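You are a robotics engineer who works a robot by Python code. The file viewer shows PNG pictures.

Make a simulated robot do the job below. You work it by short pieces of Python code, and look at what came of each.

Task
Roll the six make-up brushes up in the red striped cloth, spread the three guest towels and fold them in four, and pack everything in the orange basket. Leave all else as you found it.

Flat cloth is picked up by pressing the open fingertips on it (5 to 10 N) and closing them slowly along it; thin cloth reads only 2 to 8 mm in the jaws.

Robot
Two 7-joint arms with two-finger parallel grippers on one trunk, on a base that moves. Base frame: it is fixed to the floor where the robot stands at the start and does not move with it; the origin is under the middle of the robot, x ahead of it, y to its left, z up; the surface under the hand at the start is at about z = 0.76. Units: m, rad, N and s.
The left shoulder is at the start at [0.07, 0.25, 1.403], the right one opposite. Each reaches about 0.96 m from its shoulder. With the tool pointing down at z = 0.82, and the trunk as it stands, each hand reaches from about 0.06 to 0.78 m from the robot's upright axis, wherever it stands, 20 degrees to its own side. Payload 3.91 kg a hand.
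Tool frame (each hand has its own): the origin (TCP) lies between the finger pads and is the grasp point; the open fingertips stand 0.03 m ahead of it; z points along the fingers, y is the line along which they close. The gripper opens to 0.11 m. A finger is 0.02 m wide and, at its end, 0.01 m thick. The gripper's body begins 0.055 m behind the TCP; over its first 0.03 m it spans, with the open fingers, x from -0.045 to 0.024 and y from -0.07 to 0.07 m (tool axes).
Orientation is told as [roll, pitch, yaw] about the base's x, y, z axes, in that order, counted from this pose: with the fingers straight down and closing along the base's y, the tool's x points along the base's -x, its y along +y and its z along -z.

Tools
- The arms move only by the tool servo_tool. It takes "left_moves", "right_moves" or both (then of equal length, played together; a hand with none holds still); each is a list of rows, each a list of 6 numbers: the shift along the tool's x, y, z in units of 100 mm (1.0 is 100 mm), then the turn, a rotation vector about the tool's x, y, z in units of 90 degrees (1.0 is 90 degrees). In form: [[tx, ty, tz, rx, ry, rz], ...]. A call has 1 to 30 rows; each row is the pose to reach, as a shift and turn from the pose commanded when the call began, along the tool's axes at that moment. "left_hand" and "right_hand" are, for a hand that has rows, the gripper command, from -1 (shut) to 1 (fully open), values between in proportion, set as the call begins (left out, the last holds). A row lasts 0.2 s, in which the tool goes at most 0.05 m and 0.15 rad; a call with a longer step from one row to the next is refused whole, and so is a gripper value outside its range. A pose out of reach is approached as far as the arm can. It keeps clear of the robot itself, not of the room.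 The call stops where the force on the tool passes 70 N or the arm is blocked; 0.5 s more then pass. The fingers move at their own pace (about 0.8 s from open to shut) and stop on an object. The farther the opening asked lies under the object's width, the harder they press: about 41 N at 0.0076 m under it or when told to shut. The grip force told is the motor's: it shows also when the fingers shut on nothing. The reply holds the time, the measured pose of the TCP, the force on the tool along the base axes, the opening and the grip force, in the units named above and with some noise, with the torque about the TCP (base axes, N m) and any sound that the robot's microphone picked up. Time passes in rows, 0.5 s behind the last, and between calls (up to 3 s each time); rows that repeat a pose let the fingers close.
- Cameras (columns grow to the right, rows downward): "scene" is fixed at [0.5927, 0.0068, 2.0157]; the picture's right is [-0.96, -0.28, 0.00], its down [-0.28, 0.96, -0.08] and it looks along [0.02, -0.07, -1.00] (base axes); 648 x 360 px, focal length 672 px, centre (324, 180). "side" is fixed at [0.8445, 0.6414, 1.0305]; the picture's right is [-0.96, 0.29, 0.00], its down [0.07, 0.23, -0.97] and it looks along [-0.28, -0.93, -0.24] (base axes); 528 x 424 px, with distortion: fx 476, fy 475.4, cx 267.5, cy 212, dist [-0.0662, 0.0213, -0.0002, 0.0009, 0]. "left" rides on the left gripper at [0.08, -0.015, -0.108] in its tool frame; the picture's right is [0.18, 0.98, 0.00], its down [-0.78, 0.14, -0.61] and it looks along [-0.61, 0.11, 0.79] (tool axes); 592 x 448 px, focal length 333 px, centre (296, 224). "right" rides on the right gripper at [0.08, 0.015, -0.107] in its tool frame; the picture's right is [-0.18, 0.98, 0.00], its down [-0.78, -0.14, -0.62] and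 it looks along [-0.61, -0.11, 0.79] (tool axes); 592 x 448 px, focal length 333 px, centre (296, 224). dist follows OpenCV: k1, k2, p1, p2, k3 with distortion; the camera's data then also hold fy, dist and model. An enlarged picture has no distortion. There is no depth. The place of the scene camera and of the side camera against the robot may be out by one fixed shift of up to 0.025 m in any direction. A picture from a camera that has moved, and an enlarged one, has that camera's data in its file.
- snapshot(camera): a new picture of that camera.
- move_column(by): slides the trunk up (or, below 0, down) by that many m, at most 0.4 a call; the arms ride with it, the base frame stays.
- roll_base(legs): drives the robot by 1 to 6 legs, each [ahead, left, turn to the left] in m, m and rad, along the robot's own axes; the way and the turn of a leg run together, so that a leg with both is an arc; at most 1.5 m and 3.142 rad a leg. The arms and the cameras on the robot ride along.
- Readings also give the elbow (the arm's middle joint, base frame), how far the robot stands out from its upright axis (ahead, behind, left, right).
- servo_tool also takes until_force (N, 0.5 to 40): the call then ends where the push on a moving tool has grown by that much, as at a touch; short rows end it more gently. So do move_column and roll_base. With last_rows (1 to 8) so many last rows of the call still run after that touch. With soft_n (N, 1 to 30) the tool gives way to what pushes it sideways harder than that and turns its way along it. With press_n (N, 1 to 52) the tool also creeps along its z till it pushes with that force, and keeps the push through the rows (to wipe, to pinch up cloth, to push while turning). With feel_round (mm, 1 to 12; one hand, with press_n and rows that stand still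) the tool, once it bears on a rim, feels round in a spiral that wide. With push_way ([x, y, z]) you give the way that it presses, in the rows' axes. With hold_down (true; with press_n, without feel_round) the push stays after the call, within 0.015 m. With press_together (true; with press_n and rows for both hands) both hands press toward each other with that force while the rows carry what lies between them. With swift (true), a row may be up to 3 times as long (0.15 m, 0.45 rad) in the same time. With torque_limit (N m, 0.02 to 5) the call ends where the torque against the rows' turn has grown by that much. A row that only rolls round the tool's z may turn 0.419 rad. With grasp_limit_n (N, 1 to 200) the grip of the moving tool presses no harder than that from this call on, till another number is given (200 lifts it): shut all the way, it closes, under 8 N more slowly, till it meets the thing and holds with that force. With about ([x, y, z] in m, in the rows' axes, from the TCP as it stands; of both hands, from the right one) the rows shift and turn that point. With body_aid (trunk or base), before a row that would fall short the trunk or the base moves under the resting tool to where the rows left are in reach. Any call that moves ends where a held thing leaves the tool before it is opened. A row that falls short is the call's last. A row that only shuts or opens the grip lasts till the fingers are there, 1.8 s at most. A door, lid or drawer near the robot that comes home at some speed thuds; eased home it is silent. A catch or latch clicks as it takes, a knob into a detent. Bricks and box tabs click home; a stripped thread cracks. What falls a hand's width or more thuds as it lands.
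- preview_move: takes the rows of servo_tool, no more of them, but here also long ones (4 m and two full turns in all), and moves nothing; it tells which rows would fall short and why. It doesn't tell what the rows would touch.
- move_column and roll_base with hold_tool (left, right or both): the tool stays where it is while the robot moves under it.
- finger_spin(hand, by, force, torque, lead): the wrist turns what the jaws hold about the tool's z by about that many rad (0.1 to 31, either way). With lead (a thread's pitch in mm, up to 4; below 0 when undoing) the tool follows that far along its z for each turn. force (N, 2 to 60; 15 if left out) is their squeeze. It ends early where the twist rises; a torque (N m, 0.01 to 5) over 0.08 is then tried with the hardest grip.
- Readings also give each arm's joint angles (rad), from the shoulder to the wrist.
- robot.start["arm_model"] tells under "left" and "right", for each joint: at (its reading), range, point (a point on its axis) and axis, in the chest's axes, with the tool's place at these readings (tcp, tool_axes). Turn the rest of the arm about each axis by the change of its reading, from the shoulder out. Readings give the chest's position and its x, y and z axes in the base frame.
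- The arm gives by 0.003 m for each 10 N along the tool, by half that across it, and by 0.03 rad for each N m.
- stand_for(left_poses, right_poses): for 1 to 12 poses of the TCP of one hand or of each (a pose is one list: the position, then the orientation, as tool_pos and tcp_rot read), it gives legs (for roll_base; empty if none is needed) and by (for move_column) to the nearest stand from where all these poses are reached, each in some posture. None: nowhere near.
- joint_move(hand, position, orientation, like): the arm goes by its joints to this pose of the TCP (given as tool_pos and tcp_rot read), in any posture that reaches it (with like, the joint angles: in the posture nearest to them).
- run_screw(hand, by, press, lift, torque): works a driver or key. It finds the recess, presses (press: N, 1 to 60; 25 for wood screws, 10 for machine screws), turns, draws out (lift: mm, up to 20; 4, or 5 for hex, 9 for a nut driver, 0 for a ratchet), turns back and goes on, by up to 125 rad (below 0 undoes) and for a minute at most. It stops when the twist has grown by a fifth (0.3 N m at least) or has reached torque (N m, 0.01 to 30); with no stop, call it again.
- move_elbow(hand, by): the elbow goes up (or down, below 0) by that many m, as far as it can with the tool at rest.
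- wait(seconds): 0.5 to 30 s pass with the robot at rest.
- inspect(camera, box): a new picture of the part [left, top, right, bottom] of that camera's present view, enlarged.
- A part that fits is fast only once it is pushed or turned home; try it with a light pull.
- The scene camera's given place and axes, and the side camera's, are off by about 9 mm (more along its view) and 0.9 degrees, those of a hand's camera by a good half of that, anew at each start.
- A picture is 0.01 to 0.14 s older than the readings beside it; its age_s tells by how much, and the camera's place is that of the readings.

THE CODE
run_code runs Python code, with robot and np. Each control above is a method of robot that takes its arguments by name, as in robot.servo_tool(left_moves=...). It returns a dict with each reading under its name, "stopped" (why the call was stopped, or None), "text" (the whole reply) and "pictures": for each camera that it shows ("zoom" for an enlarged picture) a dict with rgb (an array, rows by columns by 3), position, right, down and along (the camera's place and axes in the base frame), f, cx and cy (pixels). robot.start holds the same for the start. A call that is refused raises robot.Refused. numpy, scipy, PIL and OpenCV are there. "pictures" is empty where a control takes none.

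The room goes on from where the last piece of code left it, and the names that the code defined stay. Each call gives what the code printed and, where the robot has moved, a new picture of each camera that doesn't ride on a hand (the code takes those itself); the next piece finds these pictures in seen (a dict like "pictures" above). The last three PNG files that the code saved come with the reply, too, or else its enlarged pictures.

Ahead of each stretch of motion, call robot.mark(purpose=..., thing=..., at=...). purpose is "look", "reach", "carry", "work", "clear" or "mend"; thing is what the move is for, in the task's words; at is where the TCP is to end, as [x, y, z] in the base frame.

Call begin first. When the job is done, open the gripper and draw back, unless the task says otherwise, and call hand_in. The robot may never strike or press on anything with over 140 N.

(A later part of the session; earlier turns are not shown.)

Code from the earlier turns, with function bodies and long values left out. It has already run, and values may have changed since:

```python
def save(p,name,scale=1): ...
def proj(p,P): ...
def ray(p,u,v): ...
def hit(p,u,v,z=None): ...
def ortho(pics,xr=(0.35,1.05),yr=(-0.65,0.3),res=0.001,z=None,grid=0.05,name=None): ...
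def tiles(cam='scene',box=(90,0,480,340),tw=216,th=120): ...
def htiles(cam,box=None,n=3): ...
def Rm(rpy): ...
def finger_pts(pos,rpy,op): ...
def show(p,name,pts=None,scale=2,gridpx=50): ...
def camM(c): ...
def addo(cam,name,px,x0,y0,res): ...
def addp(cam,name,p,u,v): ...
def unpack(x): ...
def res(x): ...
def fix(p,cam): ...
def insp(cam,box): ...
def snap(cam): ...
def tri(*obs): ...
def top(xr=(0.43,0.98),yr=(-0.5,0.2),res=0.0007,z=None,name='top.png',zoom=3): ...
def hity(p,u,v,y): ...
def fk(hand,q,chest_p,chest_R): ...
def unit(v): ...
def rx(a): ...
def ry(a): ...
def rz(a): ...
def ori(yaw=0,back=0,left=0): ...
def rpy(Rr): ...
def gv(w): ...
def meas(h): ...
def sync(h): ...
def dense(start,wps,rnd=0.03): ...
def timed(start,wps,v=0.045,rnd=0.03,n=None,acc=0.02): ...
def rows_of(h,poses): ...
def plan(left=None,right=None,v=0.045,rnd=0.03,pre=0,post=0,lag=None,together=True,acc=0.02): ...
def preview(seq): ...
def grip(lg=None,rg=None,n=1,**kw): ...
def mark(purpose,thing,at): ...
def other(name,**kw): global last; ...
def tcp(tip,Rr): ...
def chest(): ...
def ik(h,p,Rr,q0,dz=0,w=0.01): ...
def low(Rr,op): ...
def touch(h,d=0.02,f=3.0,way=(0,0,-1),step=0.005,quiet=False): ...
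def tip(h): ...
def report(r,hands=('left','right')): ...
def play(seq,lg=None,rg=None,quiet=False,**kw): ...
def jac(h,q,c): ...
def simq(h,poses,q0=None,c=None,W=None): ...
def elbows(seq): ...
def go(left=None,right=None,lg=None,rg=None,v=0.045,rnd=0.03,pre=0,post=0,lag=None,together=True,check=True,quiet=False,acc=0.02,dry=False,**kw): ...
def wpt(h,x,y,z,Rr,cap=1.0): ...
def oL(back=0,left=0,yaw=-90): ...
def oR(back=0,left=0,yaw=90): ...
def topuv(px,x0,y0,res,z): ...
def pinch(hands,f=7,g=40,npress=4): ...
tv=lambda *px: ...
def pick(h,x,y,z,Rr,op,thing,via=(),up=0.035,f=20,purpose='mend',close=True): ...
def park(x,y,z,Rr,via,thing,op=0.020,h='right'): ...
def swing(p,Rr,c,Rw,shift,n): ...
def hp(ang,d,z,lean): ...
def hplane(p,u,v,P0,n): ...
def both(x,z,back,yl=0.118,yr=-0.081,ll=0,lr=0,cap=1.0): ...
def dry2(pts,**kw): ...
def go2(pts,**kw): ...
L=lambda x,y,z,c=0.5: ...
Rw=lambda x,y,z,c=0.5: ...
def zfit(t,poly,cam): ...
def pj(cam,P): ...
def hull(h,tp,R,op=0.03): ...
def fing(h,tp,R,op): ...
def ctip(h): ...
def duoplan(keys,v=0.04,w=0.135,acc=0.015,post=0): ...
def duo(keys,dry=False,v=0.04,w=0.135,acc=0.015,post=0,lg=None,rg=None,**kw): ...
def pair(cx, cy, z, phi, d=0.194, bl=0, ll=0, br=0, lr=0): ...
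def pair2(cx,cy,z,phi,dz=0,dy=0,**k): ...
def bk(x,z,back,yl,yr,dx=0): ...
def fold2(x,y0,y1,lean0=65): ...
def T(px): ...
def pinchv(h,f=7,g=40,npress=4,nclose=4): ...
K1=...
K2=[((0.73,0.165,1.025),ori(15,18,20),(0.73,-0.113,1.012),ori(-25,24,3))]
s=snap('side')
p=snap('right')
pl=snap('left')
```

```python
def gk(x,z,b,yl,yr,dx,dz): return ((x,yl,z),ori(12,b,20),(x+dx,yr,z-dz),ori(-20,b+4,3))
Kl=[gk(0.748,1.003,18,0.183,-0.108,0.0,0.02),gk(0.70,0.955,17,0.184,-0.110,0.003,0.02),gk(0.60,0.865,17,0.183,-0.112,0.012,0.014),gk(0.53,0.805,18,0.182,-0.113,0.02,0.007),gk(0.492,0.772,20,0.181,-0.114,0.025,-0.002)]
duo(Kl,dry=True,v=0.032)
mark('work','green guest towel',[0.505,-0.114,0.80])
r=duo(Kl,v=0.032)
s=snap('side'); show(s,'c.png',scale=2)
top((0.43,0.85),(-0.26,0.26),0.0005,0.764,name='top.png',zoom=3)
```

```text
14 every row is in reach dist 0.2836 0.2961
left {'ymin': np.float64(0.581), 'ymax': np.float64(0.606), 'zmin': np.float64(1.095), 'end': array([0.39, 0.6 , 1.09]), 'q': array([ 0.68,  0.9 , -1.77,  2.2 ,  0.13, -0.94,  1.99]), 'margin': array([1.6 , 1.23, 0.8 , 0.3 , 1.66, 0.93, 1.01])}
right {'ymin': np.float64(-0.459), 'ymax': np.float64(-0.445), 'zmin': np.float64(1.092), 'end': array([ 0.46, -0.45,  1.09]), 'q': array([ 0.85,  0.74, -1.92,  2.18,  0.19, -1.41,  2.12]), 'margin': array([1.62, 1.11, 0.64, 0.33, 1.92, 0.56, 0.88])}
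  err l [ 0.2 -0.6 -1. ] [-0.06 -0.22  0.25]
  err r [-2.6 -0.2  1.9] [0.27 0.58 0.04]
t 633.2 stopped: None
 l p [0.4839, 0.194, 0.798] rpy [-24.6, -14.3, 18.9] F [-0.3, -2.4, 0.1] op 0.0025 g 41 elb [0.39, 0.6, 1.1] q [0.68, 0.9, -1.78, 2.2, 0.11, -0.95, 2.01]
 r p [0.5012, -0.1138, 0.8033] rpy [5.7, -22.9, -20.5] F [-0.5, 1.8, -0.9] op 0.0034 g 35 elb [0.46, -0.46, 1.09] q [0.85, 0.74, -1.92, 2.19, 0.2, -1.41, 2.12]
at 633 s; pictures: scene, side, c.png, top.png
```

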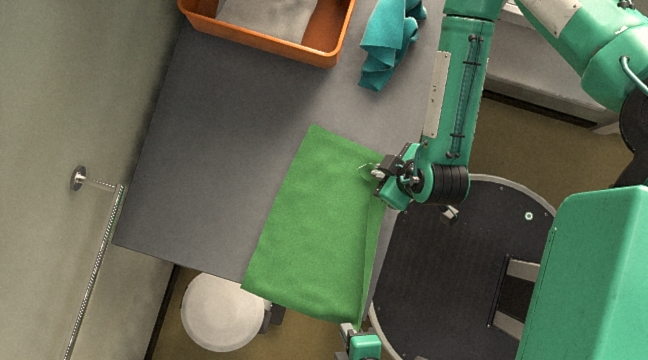

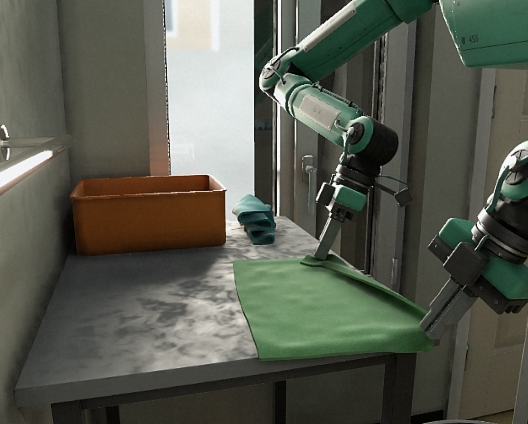

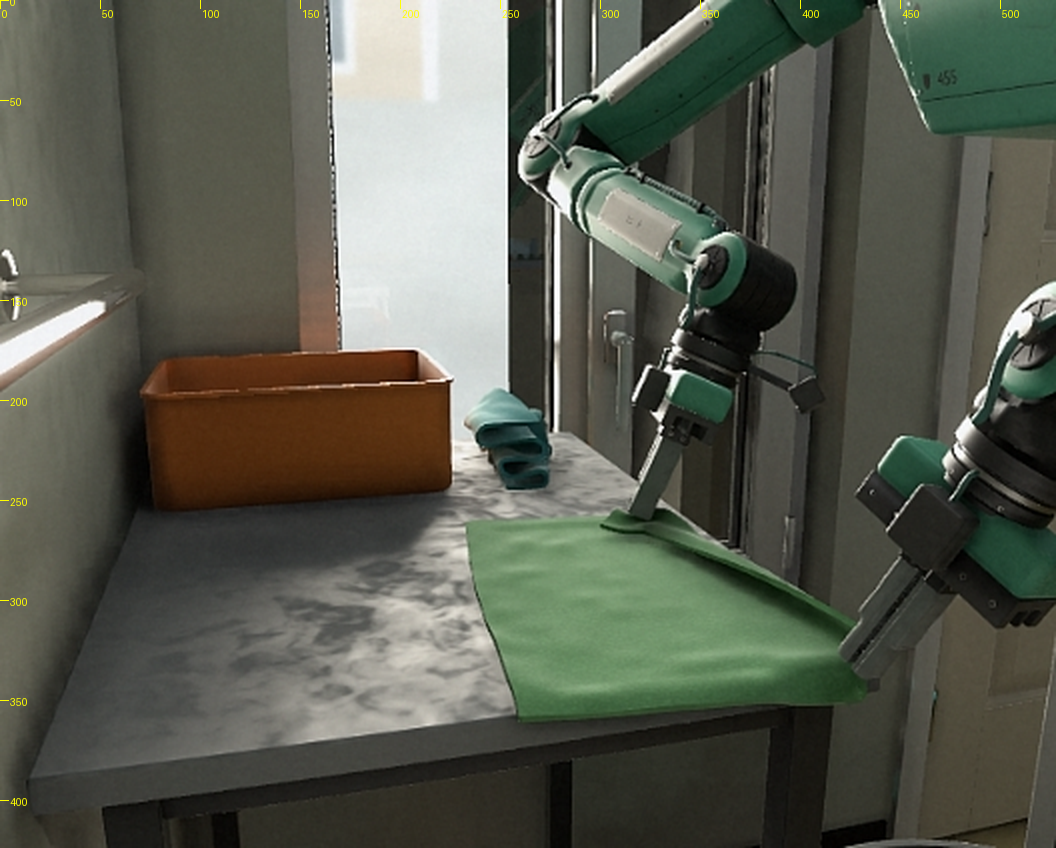

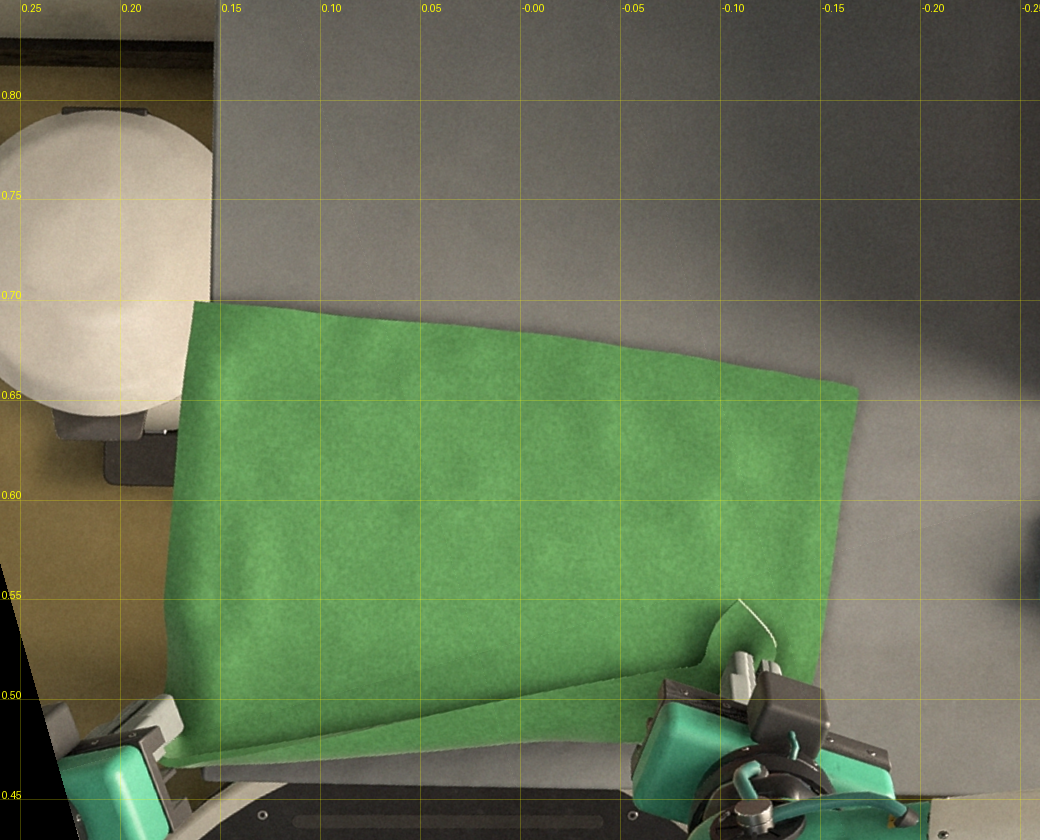

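```python
Ku=[((0.478,0.182,0.778),ori(14,20,20),(0.485,-0.113,0.792),ori(-38,22,3)),
    ((0.463,0.184,0.770),ori(16,20,20),(0.448,-0.111,0.776),ori(-52,20,3))]
duo(Ku,dry=True,v=0.02)
r=duo(Ku,v=0.02)
s=insp('side',[220,220,480,400]); show(s,'c.png',scale=2)
top((0.38,0.75),(-0.22,0.24),0.0005,0.764,name='top.png',zoom=3)
```

```text
5 every row is in reach dist 0.2954 0.2954
left {'ymin': np.float64(0.603), 'ymax': np.float64(0.607), 'zmin': np.float64(1.09), 'end': array([0.38, 0.61, 1.09]), 'q': array([ 0.62,  0.92, -1.77,  2.23,  0.05, -0.96,  2.09]), 'margin': array([1.77, 1.31, 0.79, 0.28, 2.74, 1.04, 0.91])}
right {'ymin': np.float64(-0.464), 'ymax': np.float64(-0.458), 'zmin': np.float64(1.056), 'end': array([ 0.4 , -0.46,  1.06]), 'q': array([ 0.63,  0.77, -1.8 ,  2.26,  0.12, -1.51,  2.62]), 'margin': array([1.78, 1.15, 0.67, 0.24, 2.67, 0.49, 0.39])}
  err l [0.3 0.6 0.2] [-0.03 -0.43  0.12]
  err r [ 0.8 -0.2  0.6] [0.03 0.74 0.38]
t 634.7 stopped: None
 l p [0.455, 0.1982, 0.7972] rpy [-25.5, -12.8, 22.5] F [-0.5, -1.2, 0.2] op 0.0025 g 41 elb [0.37, 0.61, 1.09] q [0.6, 0.93, -1.76, 2.24, 0.03, -0.97, 2.09]
 r p [0.4375, -0.1107, 0.8048] rpy [13.6, -14.1, -52.8] F [-0.1, 0.4, -0.7] op 0.0034 g 34 elb [0.41, -0.46, 1.06] q [0.64, 0.77, -1.81, 2.27, 0.13, -1.52, 2.62]
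at 635 s; pictures: scene, side, c.png, top.png
```

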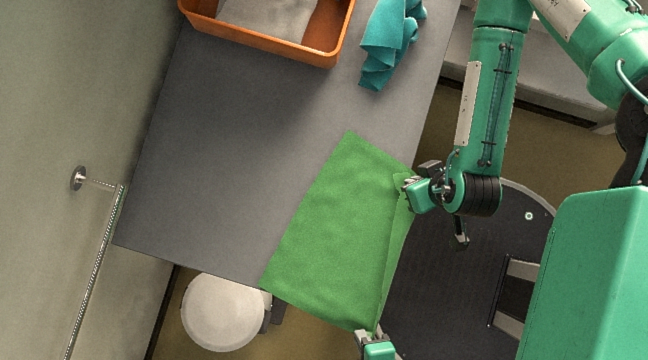

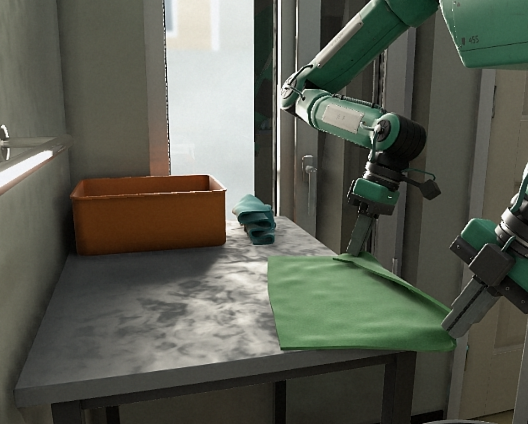

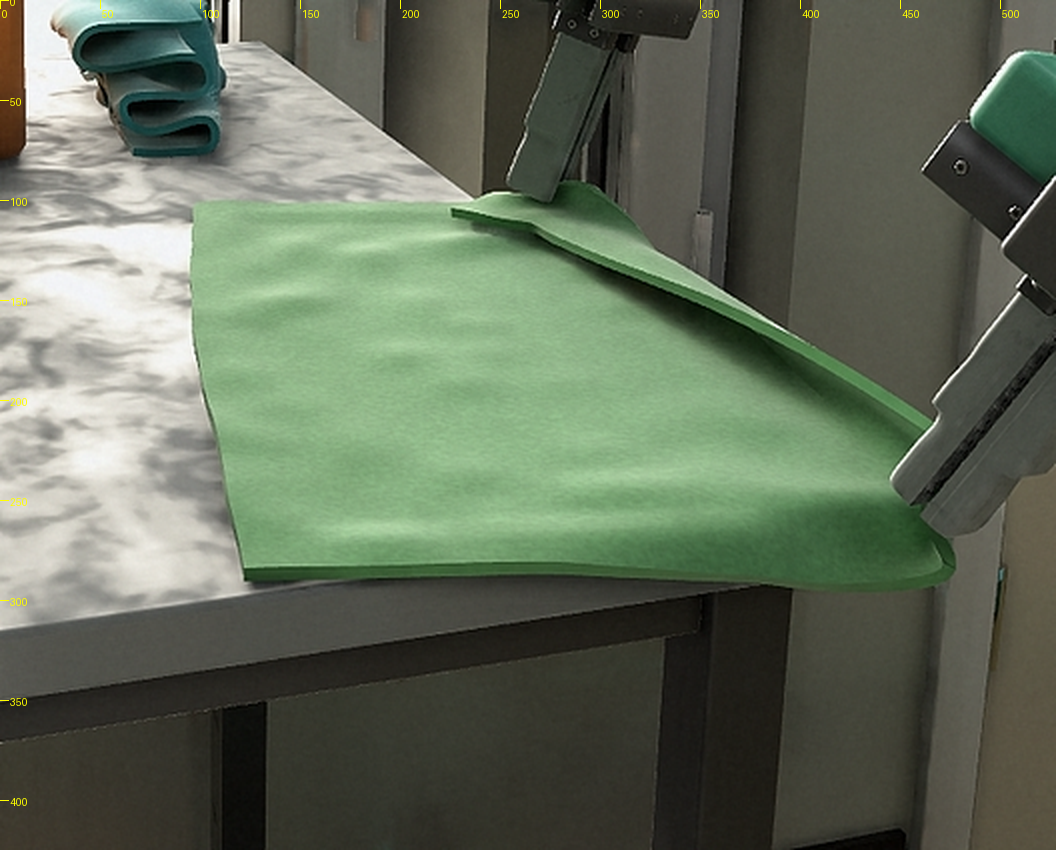

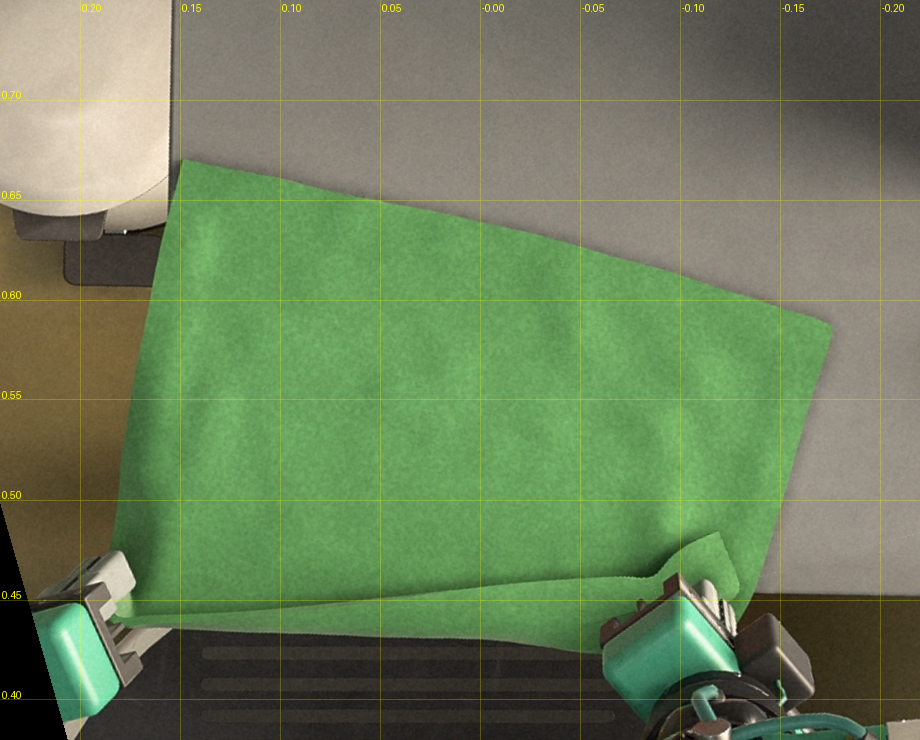

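```python
Km=[((0.48,0.183,0.88),ori(16,14,20),(0.475,-0.111,0.87),ori(-48,16,5)),
    ((0.49,0.182,1.0),ori(14,8,20),(0.487,-0.112,0.98),ori(-40,10,6)),
    ((0.492,0.182,1.022),ori(14,6,20),(0.489,-0.112,1.0),ori(-38,8,6))]
Kn=[((0.53,0.183,0.98),ori(20,4,18),(0.526,-0.111,0.96),ori(-38,8,8)),
    ((0.63,0.183,0.885),ori(32,2,14),(0.618,-0.111,0.87),ori(-40,8,10)),
    ((0.705,0.183,0.81),ori(44,0,10),(0.685,-0.111,0.803),ori(-43,10,12)),
    ((0.742,0.183,0.770),ori(52,-3,8),(0.717,-0.111,0.772),ori(-45,12,12))]
duo(Km,dry=True); duo(Km+Kn,dry=True)
```

```text
9 left hand would fall short: row 6, 7, 8, 9 (row 6: joint 4 at its end (1 is at the shoulder); short by 0.032 m and 0.017 rad; the last pose is in reach with the trunk moved by 0.1 m; with body_aid the robot looks for a place from which the rows are in reach)
right hand would fall short: row 7, 8, 9 (row 7: joint 4 at its end (1 is at the shoulder); short by 0.032 m and 0.052 rad; the last pose is in reach with the trunk moved by 0.05 m; with body_aid the robot looks for a place from which the rows are in reach) dist 0.2942 0.2958
left {'ymin': np.float64(0.61), 'ymax': np.float64(0.63), 'zmin': np.float64(1.096), 'end': array([0.44, 0.63, 1.22]), 'q': array([ 1.22,  1.02, -1.51,  2.57,  1.17, -1.25,  1.83]), 'margin': array([ 1.75,  1.34,  0.8 , -0.06,  1.7 ,  0.76,  0.94])}
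right {'ymin': np.float64(-0.464), 'ymax': np.float64(-0.453), 'zmin': np.float64(1.061), 'end': array([ 0.5 , -0.45,  1.15]), 'q': array([ 1.06,  0.73, -1.42,  2.54,  1.07, -1.89,  2.37]), 'margin': array([ 1.81,  1.14,  0.77, -0.03,  1.8 ,  0.12,  0.4 ])}
18 left hand would fall short: row 5, 6, 7, 8 (row 5: joint 4 at its end (1 is at the shoulder); short by 0.007 m and 0.0 rad; another posture of the arm reaches the last pose; with body_aid the robot looks for a place from which the rows are in reach)
right hand would fall short: row 6, 7 (row 6: joint 4 at its end (1 is at the shoulder); short by 0.011 m and 0.017 rad; another posture of the arm reaches the last pose; with body_aid the robot looks for a place from which the rows are in reach) dist 0.2942 0.2958
left {'ymin': np.float64(0.485), 'ymax': np.float64(0.63), 'zmin': np.float64(1.096), 'end': array([0.54, 0.48, 1.12]), 'q': array([ 1.04,  0.53, -1.58,  1.39,  1.29, -1.15,  1.79]), 'margin': array([ 1.75,  0.93,  0.81, -0.06,  1.58,  0.77,  0.94])}
right {'ymin': np.float64(-0.464), 'ymax': np.float64(-0.385), 'zmin': np.float64(1.061), 'end': array([ 0.52, -0.39,  1.09]), 'q': array([ 0.94,  0.53, -1.57,  1.62,  0.72, -1.41,  1.99]), 'margin': array([ 1.81,  0.93,  0.77, -0.03,  1.82,  0.13,  0.4 ])}
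at 635 s; pictures: scene, side
```

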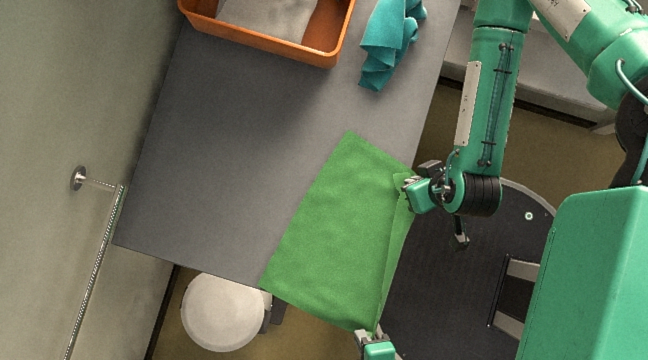

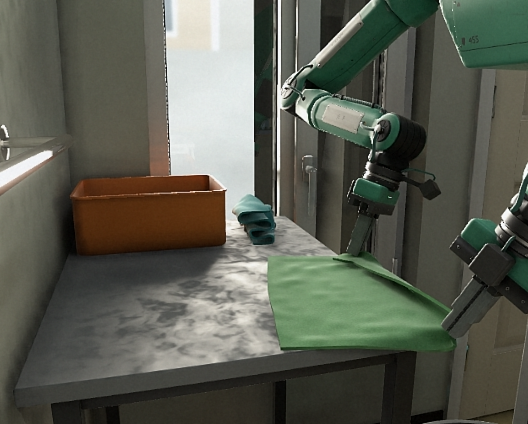

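```python
Km=[((0.50,0.183,0.88),ori(16,10,20),(0.495,-0.111,0.87),ori(-48,12,5)),
    ((0.532,0.182,0.99),ori(14,3,20),(0.528,-0.112,0.97),ori(-40,6,4)),
    ((0.54,0.182,1.02),ori(14,2,20),(0.536,-0.112,0.998),ori(-38,4,4))]
Kn=[((0.575,0.183,0.98),ori(20,2,18),(0.571,-0.111,0.96),ori(-38,6,6)),
    ((0.675,0.183,0.885),ori(32,2,14),(0.663,-0.111,0.87),ori(-40,8,10)),
    ((0.745,0.183,0.81),ori(44,2,10),(0.725,-0.111,0.803),ori(-43,10,12)),
    ((0.782,0.183,0.770),ori(52,2,8),(0.757,-0.111,0.772),ori(-45,12,12))]
duo(Km,dry=True); duo(Km+Kn,dry=True)
H=hull('left',(0.782,0.183,0.77),ori(52,2,8)); print(H.max(0))
```

```text
9 every row is in reach dist 0.2942 0.2958
left {'ymin': np.float64(0.61), 'ymax': np.float64(0.624), 'zmin': np.float64(1.097), 'end': array([0.46, 0.62, 1.24]), 'q': array([ 1.29,  0.99, -1.53,  2.4 ,  1.35, -1.21,  1.66]), 'margin': array([1.67, 1.33, 0.8 , 0.1 , 1.52, 0.8 , 0.95])}
right {'ymin': np.float64(-0.467), 'ymax': np.float64(-0.463), 'zmin': np.float64(1.062), 'end': array([ 0.5 , -0.47,  1.18]), 'q': array([ 1.12,  0.78, -1.4 ,  2.4 ,  1.18, -1.77,  2.22]), 'margin': array([1.81, 1.17, 0.77, 0.1 , 1.69, 0.24, 0.4 ])}
18 every row is in reach dist 0.2942 0.2958
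left {'ymin': np.float64(0.473), 'ymax': np.float64(0.624), 'zmin': np.float64(1.097), 'end': array([0.55, 0.47, 1.13]), 'q': array([ 1.07,  0.49, -1.61,  1.31,  1.27, -1.07,  1.77]), 'margin': array([1.67, 0.9 , 0.8 , 0.1 , 1.51, 0.8 , 0.95])}
right {'ymin': np.float64(-0.467), 'ymax': np.float64(-0.369), 'zmin': np.float64(1.062), 'end': array([ 0.53, -0.37,  1.1 ]), 'q': array([ 0.98,  0.49, -1.57,  1.5 ,  0.77, -1.36,  1.92]), 'margin': array([1.81, 0.89, 0.77, 0.1 , 1.69, 0.24, 0.4 ])}
[0.85261929 0.27105947 1.05422353]
at 635 s; pictures: scene, side
```

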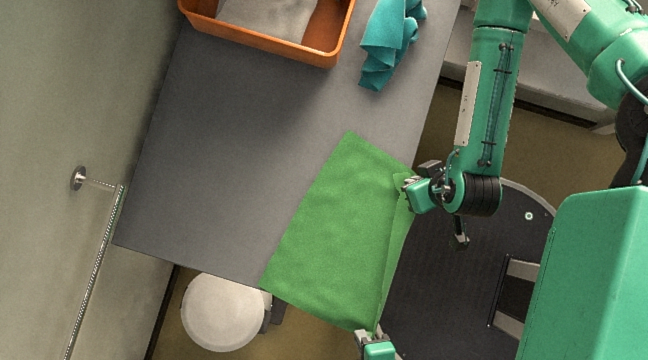

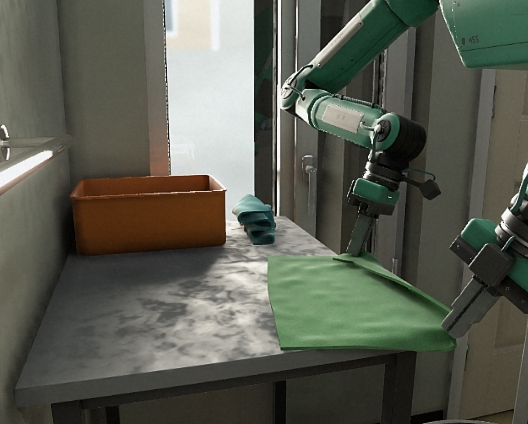

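```python
mark('mend','green guest towel',[0.534,-0.112,1.028])
r=duo(Km,v=0.038)
s=snap('side'); show(s,'c.png',scale=2)
p=snap('right'); show(p,'b.png'); pl=snap('left'); show(pl,'a.png')
```

```text
err l [-0.8 -0.5 -0.1] [ 0.16 -0.37  0.02]
  err r [ 2.2  0.2 -0.8] [0.23 0.47 0.12]
t 637.6 stopped: None
 l p [0.5402, 0.1958, 1.0486] rpy [-19.8, 2.5, 13.9] F [-0.6, -2.4, -0.4] op 0.0025 g 41 elb [0.46, 0.62, 1.24] q [1.29, 0.99, -1.53, 2.42, 1.33, -1.21, 1.68]
 r p [0.5351, -0.1107, 1.0271] rpy [-0.8, -5.1, -37.7] F [-0.3, 1.1, -0.4] op 0.0034 g 35 elb [0.5, -0.47, 1.17] q [1.12, 0.78, -1.4, 2.4, 1.18, -1.77, 2.22]
at 639 s; pictures: scene, side, c.png, b.png, a.png
```

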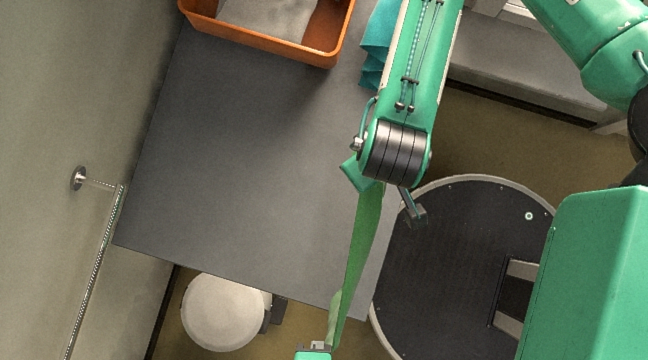

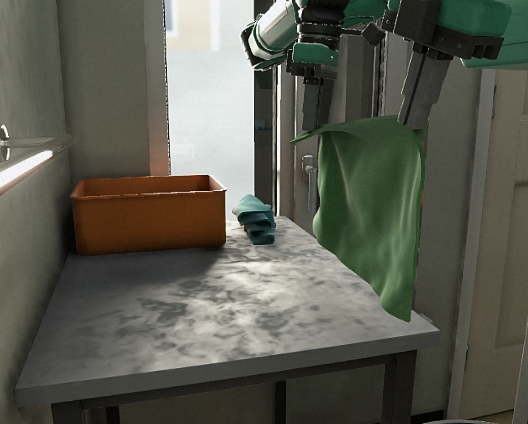

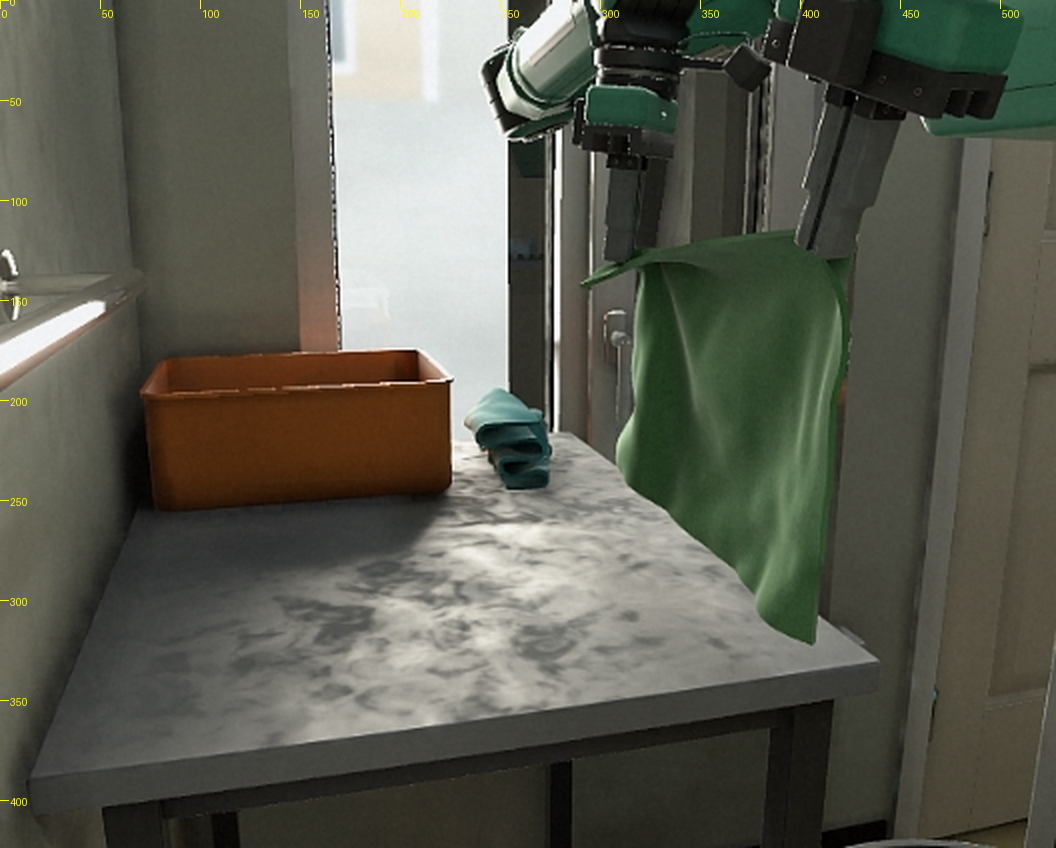

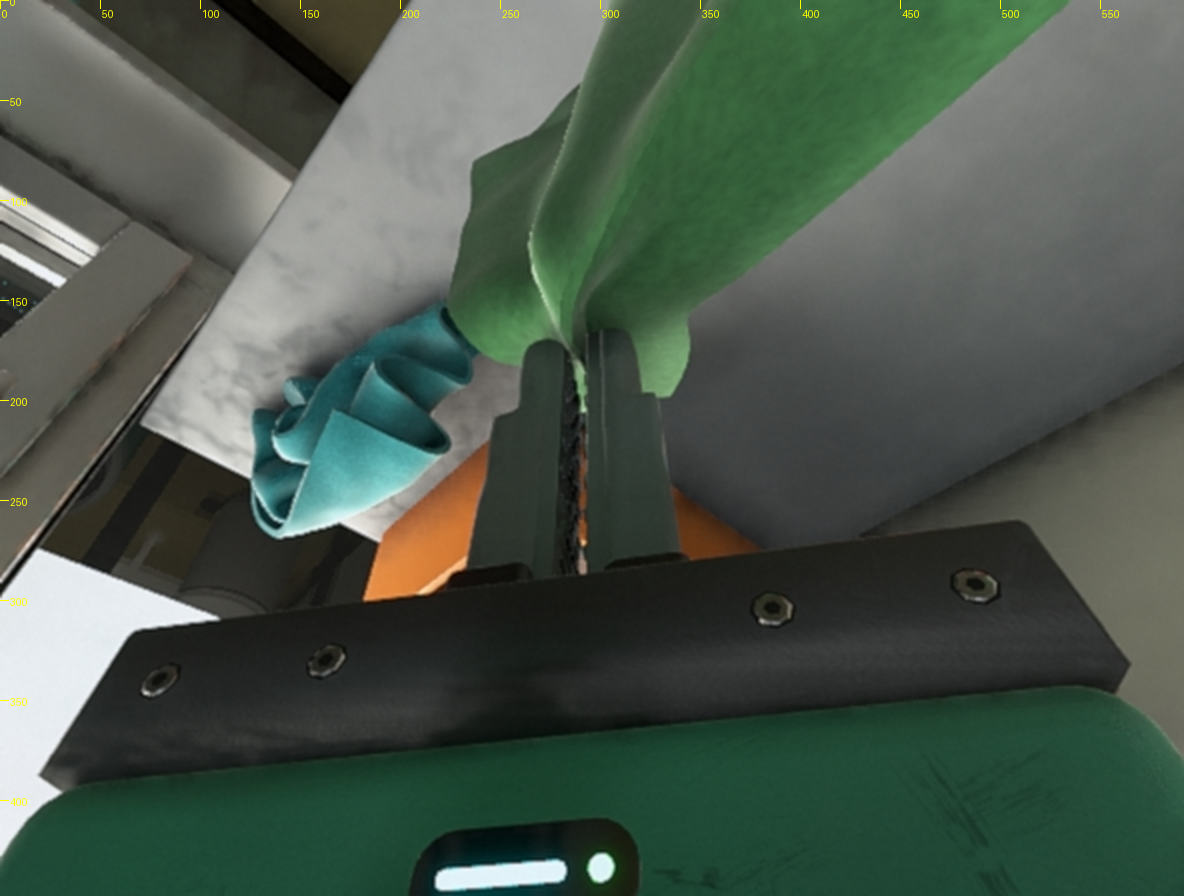

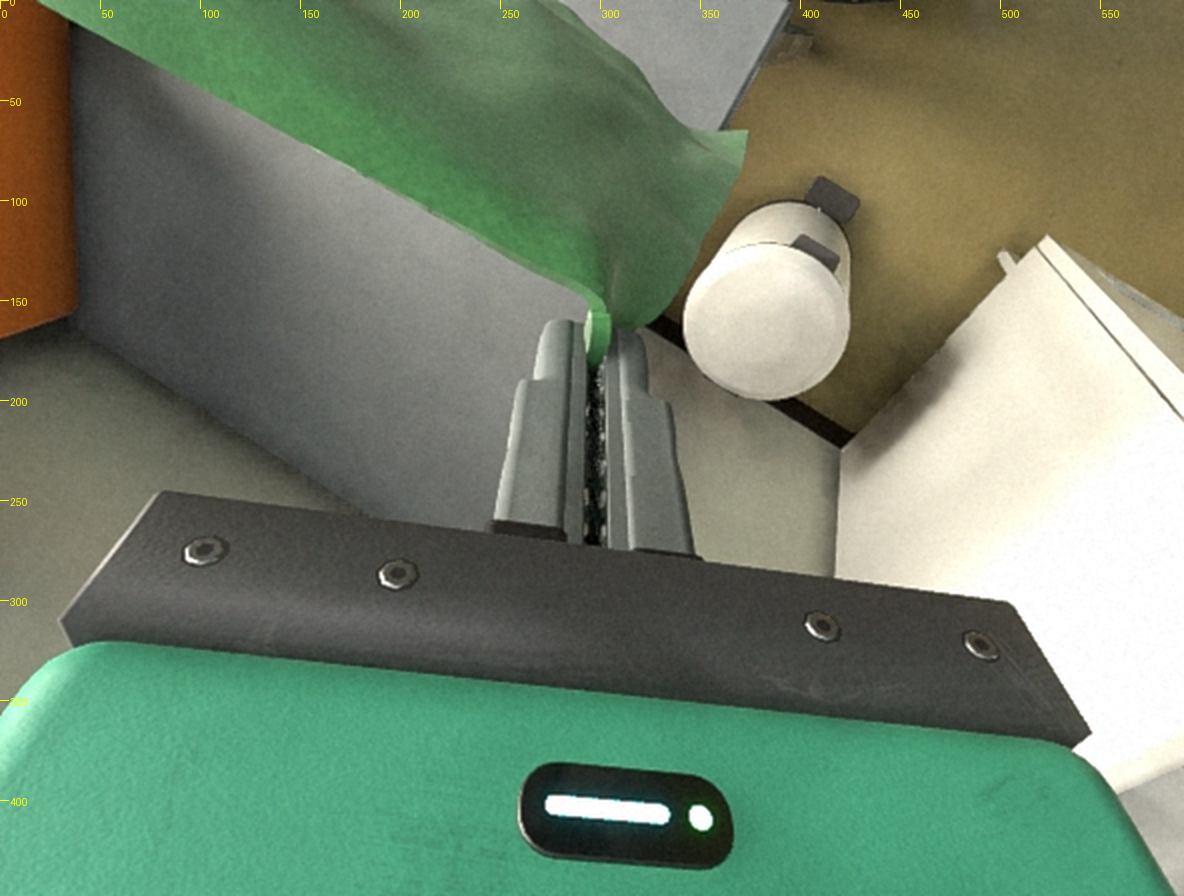

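```python
pT0=p
Kn=[((0.578,0.182,0.985),ori(20,2,18),(0.574,-0.111,0.963),ori(-38,6,6)),
    ((0.675,0.182,0.885),ori(32,2,14),(0.663,-0.111,0.87),ori(-40,8,10)),
    ((0.745,0.182,0.81),ori(44,2,10),(0.725,-0.111,0.803),ori(-43,10,12)),
    ((0.780,0.182,0.771),ori(52,2,8),(0.755,-0.111,0.773),ori(-45,12,12))]
mark('mend','green guest towel',[0.75,-0.105,0.80])
r=duo(Kn,v=0.032)
s=snap('side'); show(s,'c.png',scale=2)
top((0.43,0.85),(-0.26,0.26),0.0005,0.764,name='top.png',zoom=3)
```

```text
err l [0.5 0.8 0.7] [ 0.17 -0.02 -0.06]
  err r [-2.9  0.4 -2. ] [0.17 0.79 0.15]
t 643.2 stopped: None
 l p [0.7815, 0.191, 0.8019] rpy [-6.4, 4.9, 51.8] F [-0.7, -0.9, 0.3] op 0.0022 g 41 elb [0.55, 0.48, 1.13] q [1.08, 0.51, -1.62, 1.35, 1.26, -1.07, 1.8]
 r p [0.7449, -0.1055, 0.7997] rpy [-0.6, -16.2, -43.4] F [0.0, -0.2, -1.0] op 0.0034 g 34 elb [0.53, -0.37, 1.1] q [0.98, 0.5, -1.57, 1.53, 0.77, -1.38, 1.93]
at 643 s; pictures: scene, side, c.png, top.png
```

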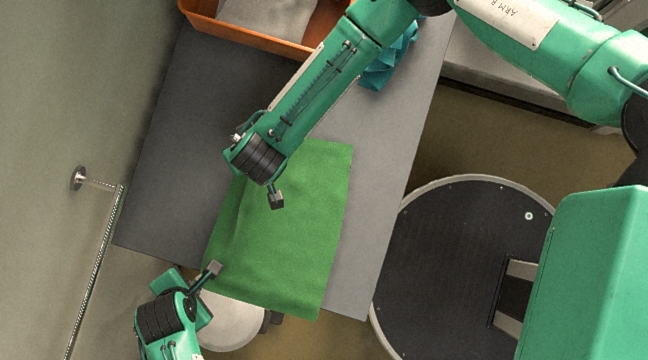

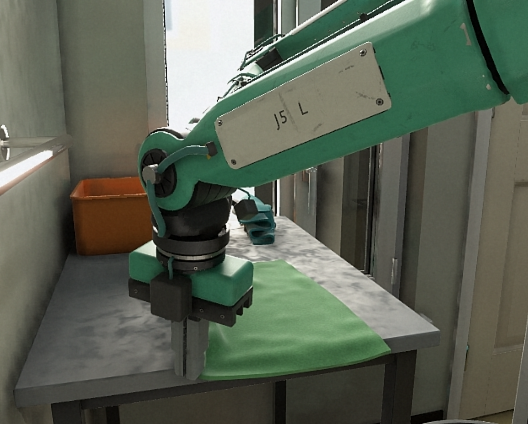

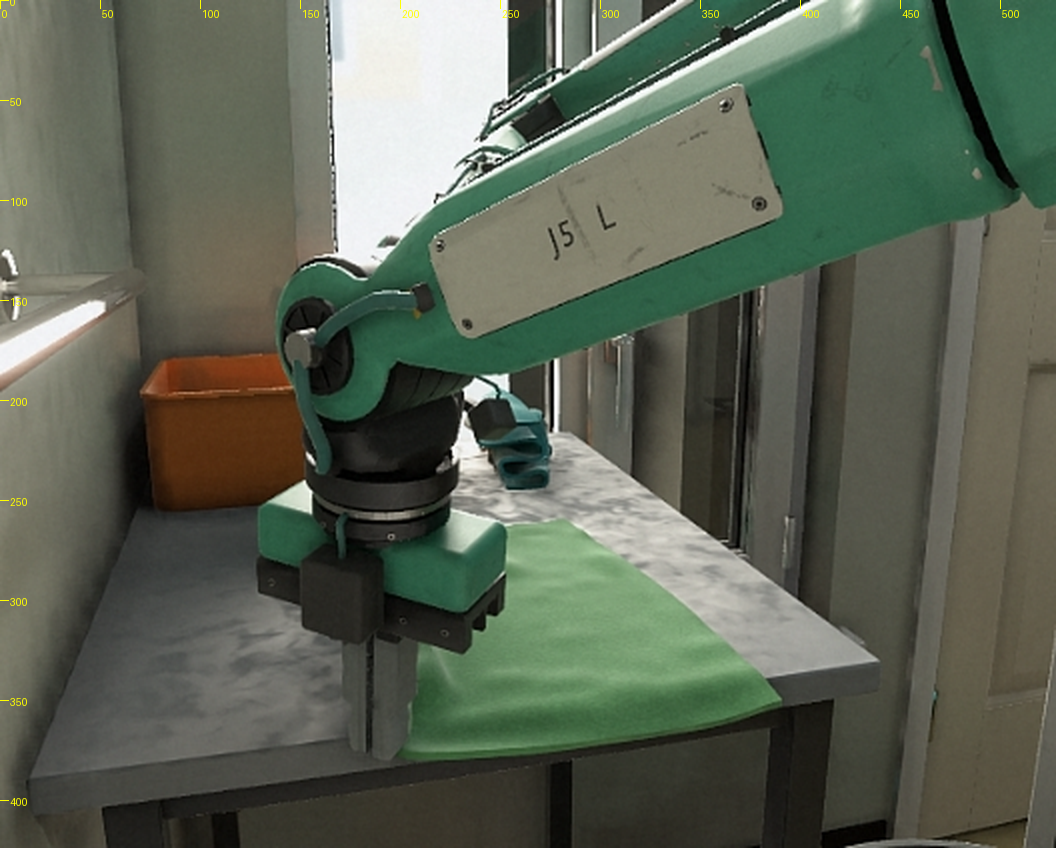

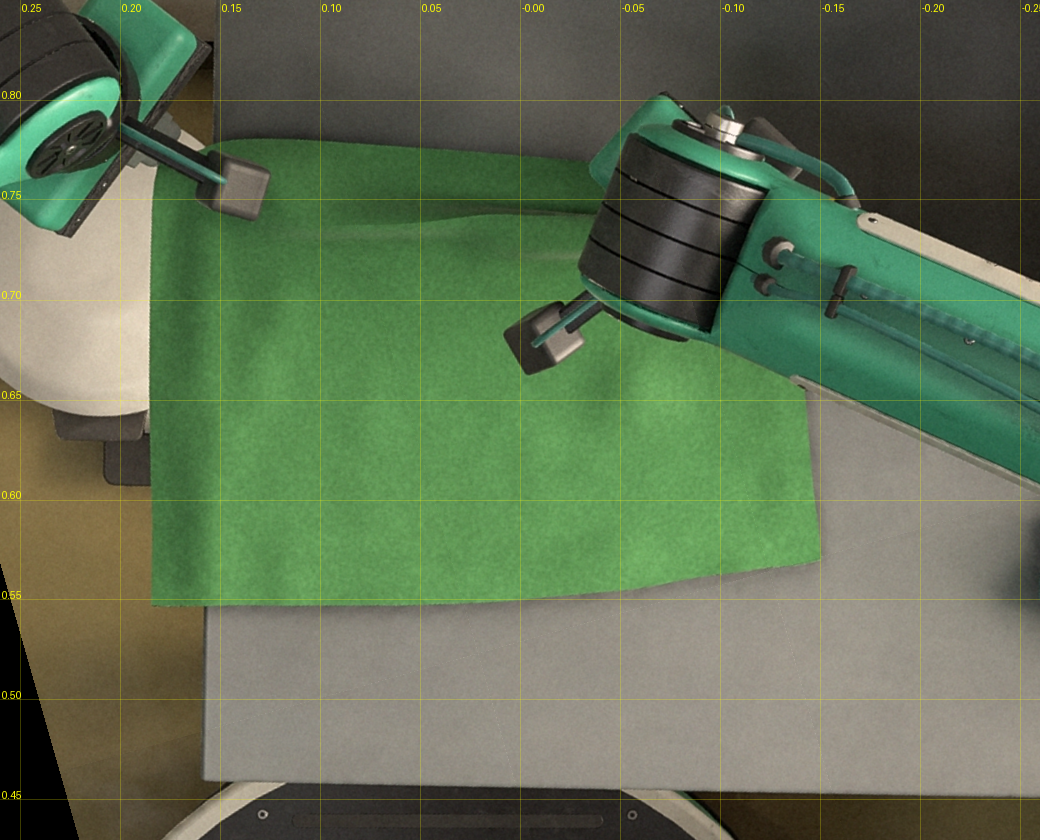

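```python
mark('clear','green guest towel',[0.66,-0.11,0.87])
r=go(left=[wpt('left',0.792,0.19,0.785,ori(50,2,8)),wpt('left',0.775,0.19,0.83,ori(30,2,8)),wpt('left',0.68,0.19,0.85,ori(-30,0,8))],
     right=[wpt('right',0.762,-0.115,0.79,ori(-43,10,10)),wpt('right',0.75,-0.125,0.835,ori(-20,6,6)),wpt('right',0.67,-0.15,0.85,ori(35,2,2))],lg=0.028,rg=0.028,pre=2,v=0.03,rnd=0.015)
s=snap('side'); show(s,'c.png',scale=2)
top((0.43,0.85),(-0.26,0.26),0.0005,0.764,name='top.png',zoom=3)
```

```text
err l [ 0.6  0.6 -0.2] [-0.02 -0.28 -0.03]
  err r [ 1.8 -0.4  0.6] [0.19 0.59 0.08]
t 647.9 stopped: None
 l p [0.6826, 0.1988, 0.88] rpy [-6.8, -4.2, -29.8] F [-0.3, -0.9, 0.1] op 0.0283 g 0 elb [0.53, 0.54, 1.19] q [1.24, 0.7, -1.76, 1.81, 1.26, -1.12, 0.65]
 r p [0.6698, -0.1504, 0.8806] rpy [-2.3, -0.1, 35.1] F [-0.2, -0.1, -0.2] op 0.0283 g 0 elb [0.51, -0.46, 1.18] q [1.17, 0.77, -1.69, 1.87, 1.13, -1.31, 0.58]
at 648 s; pictures: scene, side, c.png, top.png
```

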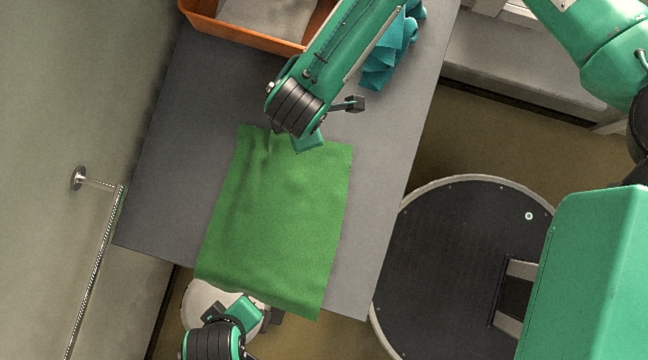

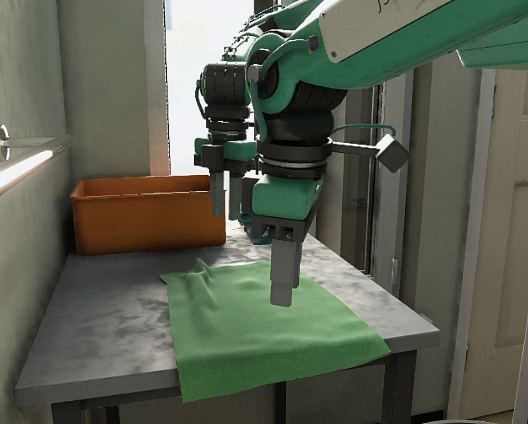

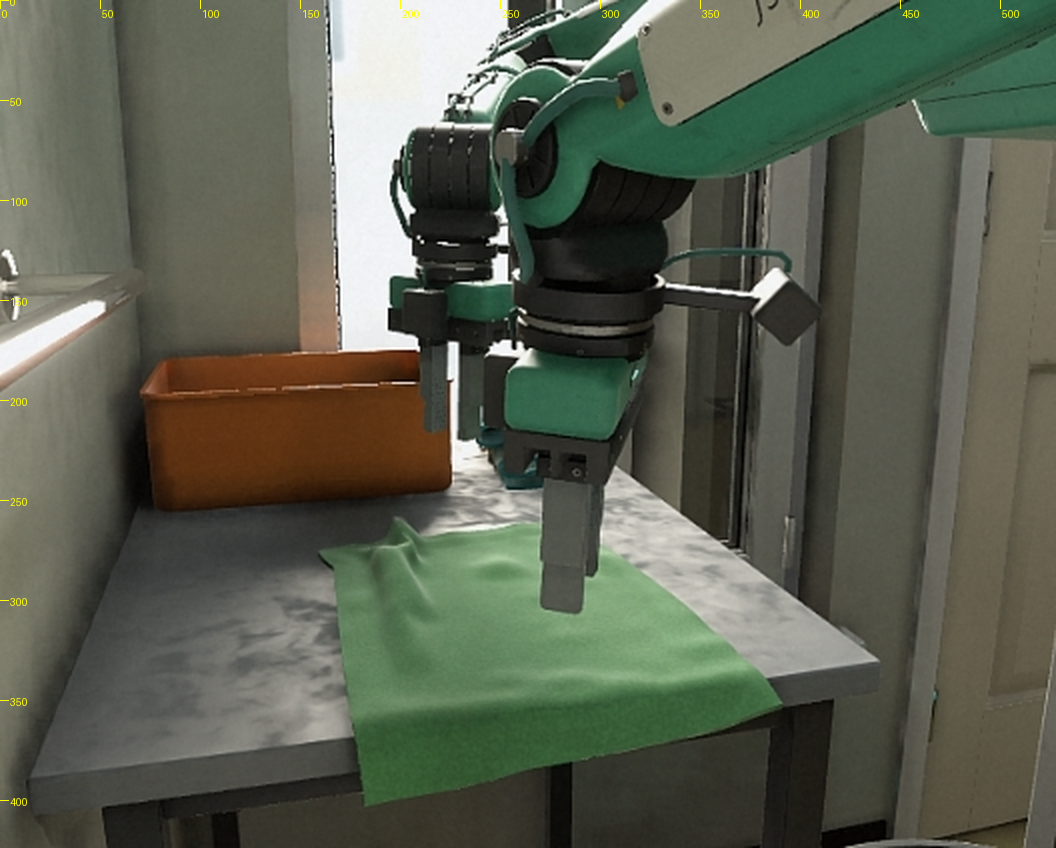

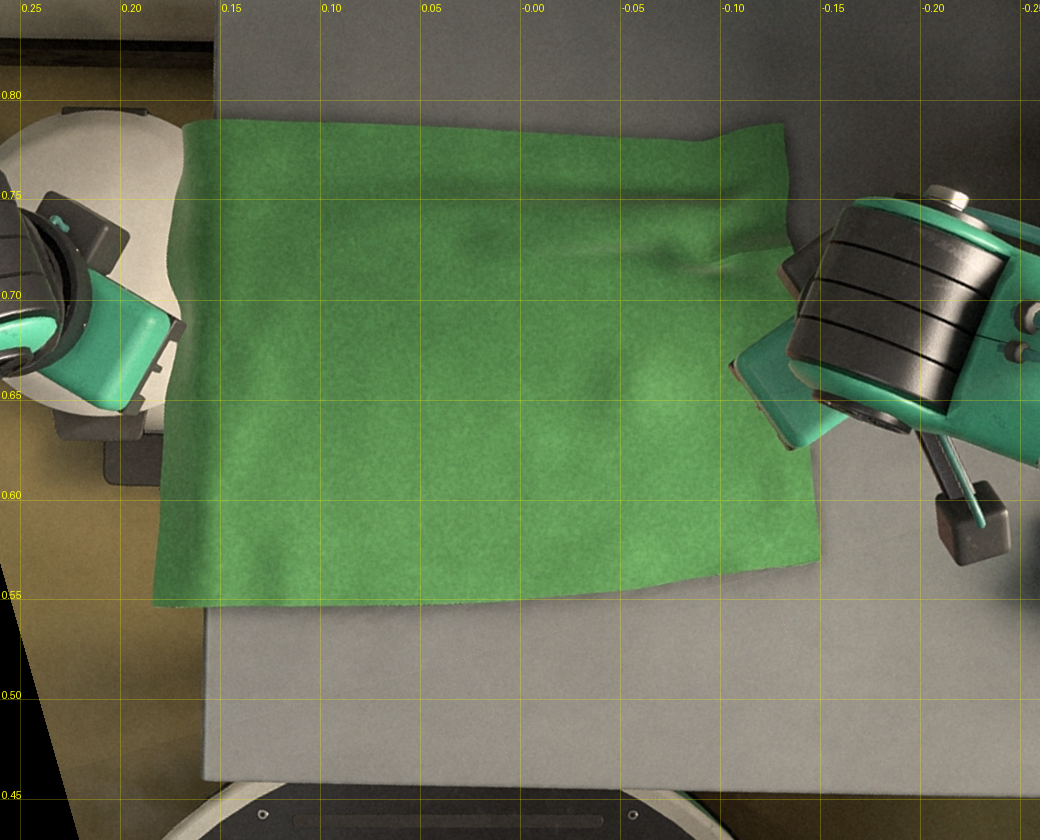

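```python
mark('reach','green guest towel',[0.763,-0.098,0.795])
r=go(left=[wpt('left',0.771,0.136,0.79,ori(-92,0,0))],right=[wpt('right',0.7635,-0.098,0.795,ori(92,0,0))])
p=snap('right'); pl=snap('left')
show(p,'b.png',pts=fing('right',(0.7635,-0.098,0.764),ori(92,0,0),0.028))
show(pl,'a.png',pts=fing('left',(0.771,0.136,0.764),ori(-92,0,0),0.028))
top((0.43,0.85),(-0.26,0.26),0.0005,0.764,name='top.png',zoom=3)
```

```text
err l [ 0.  -0.1  0.4] [ 0.  -0.   0.1]
  err r [-1.7  0.  -1. ] [-0.02  0.52  0.13]
t 650.4 stopped: None
 l p [0.773, 0.1399, 0.8209] rpy [0.0, 0.0, -91.9] F [-0.6, -0.7, 0.1] op 0.0283 g 0 elb [0.59, 0.42, 1.18] q [1.25, 0.36, -1.85, 1.33, 1.34, -1.13, -0.54]
 r p [0.7608, -0.099, 0.824] rpy [0.5, 0.0, 92.1] F [-0.6, -0.4, -0.3] op 0.0283 g 0 elb [0.56, -0.38, 1.17] q [1.19, 0.51, -1.76, 1.43, 1.28, -1.17, -0.59]
at 650 s; pictures: scene, side, b.png, a.png, top.png
```

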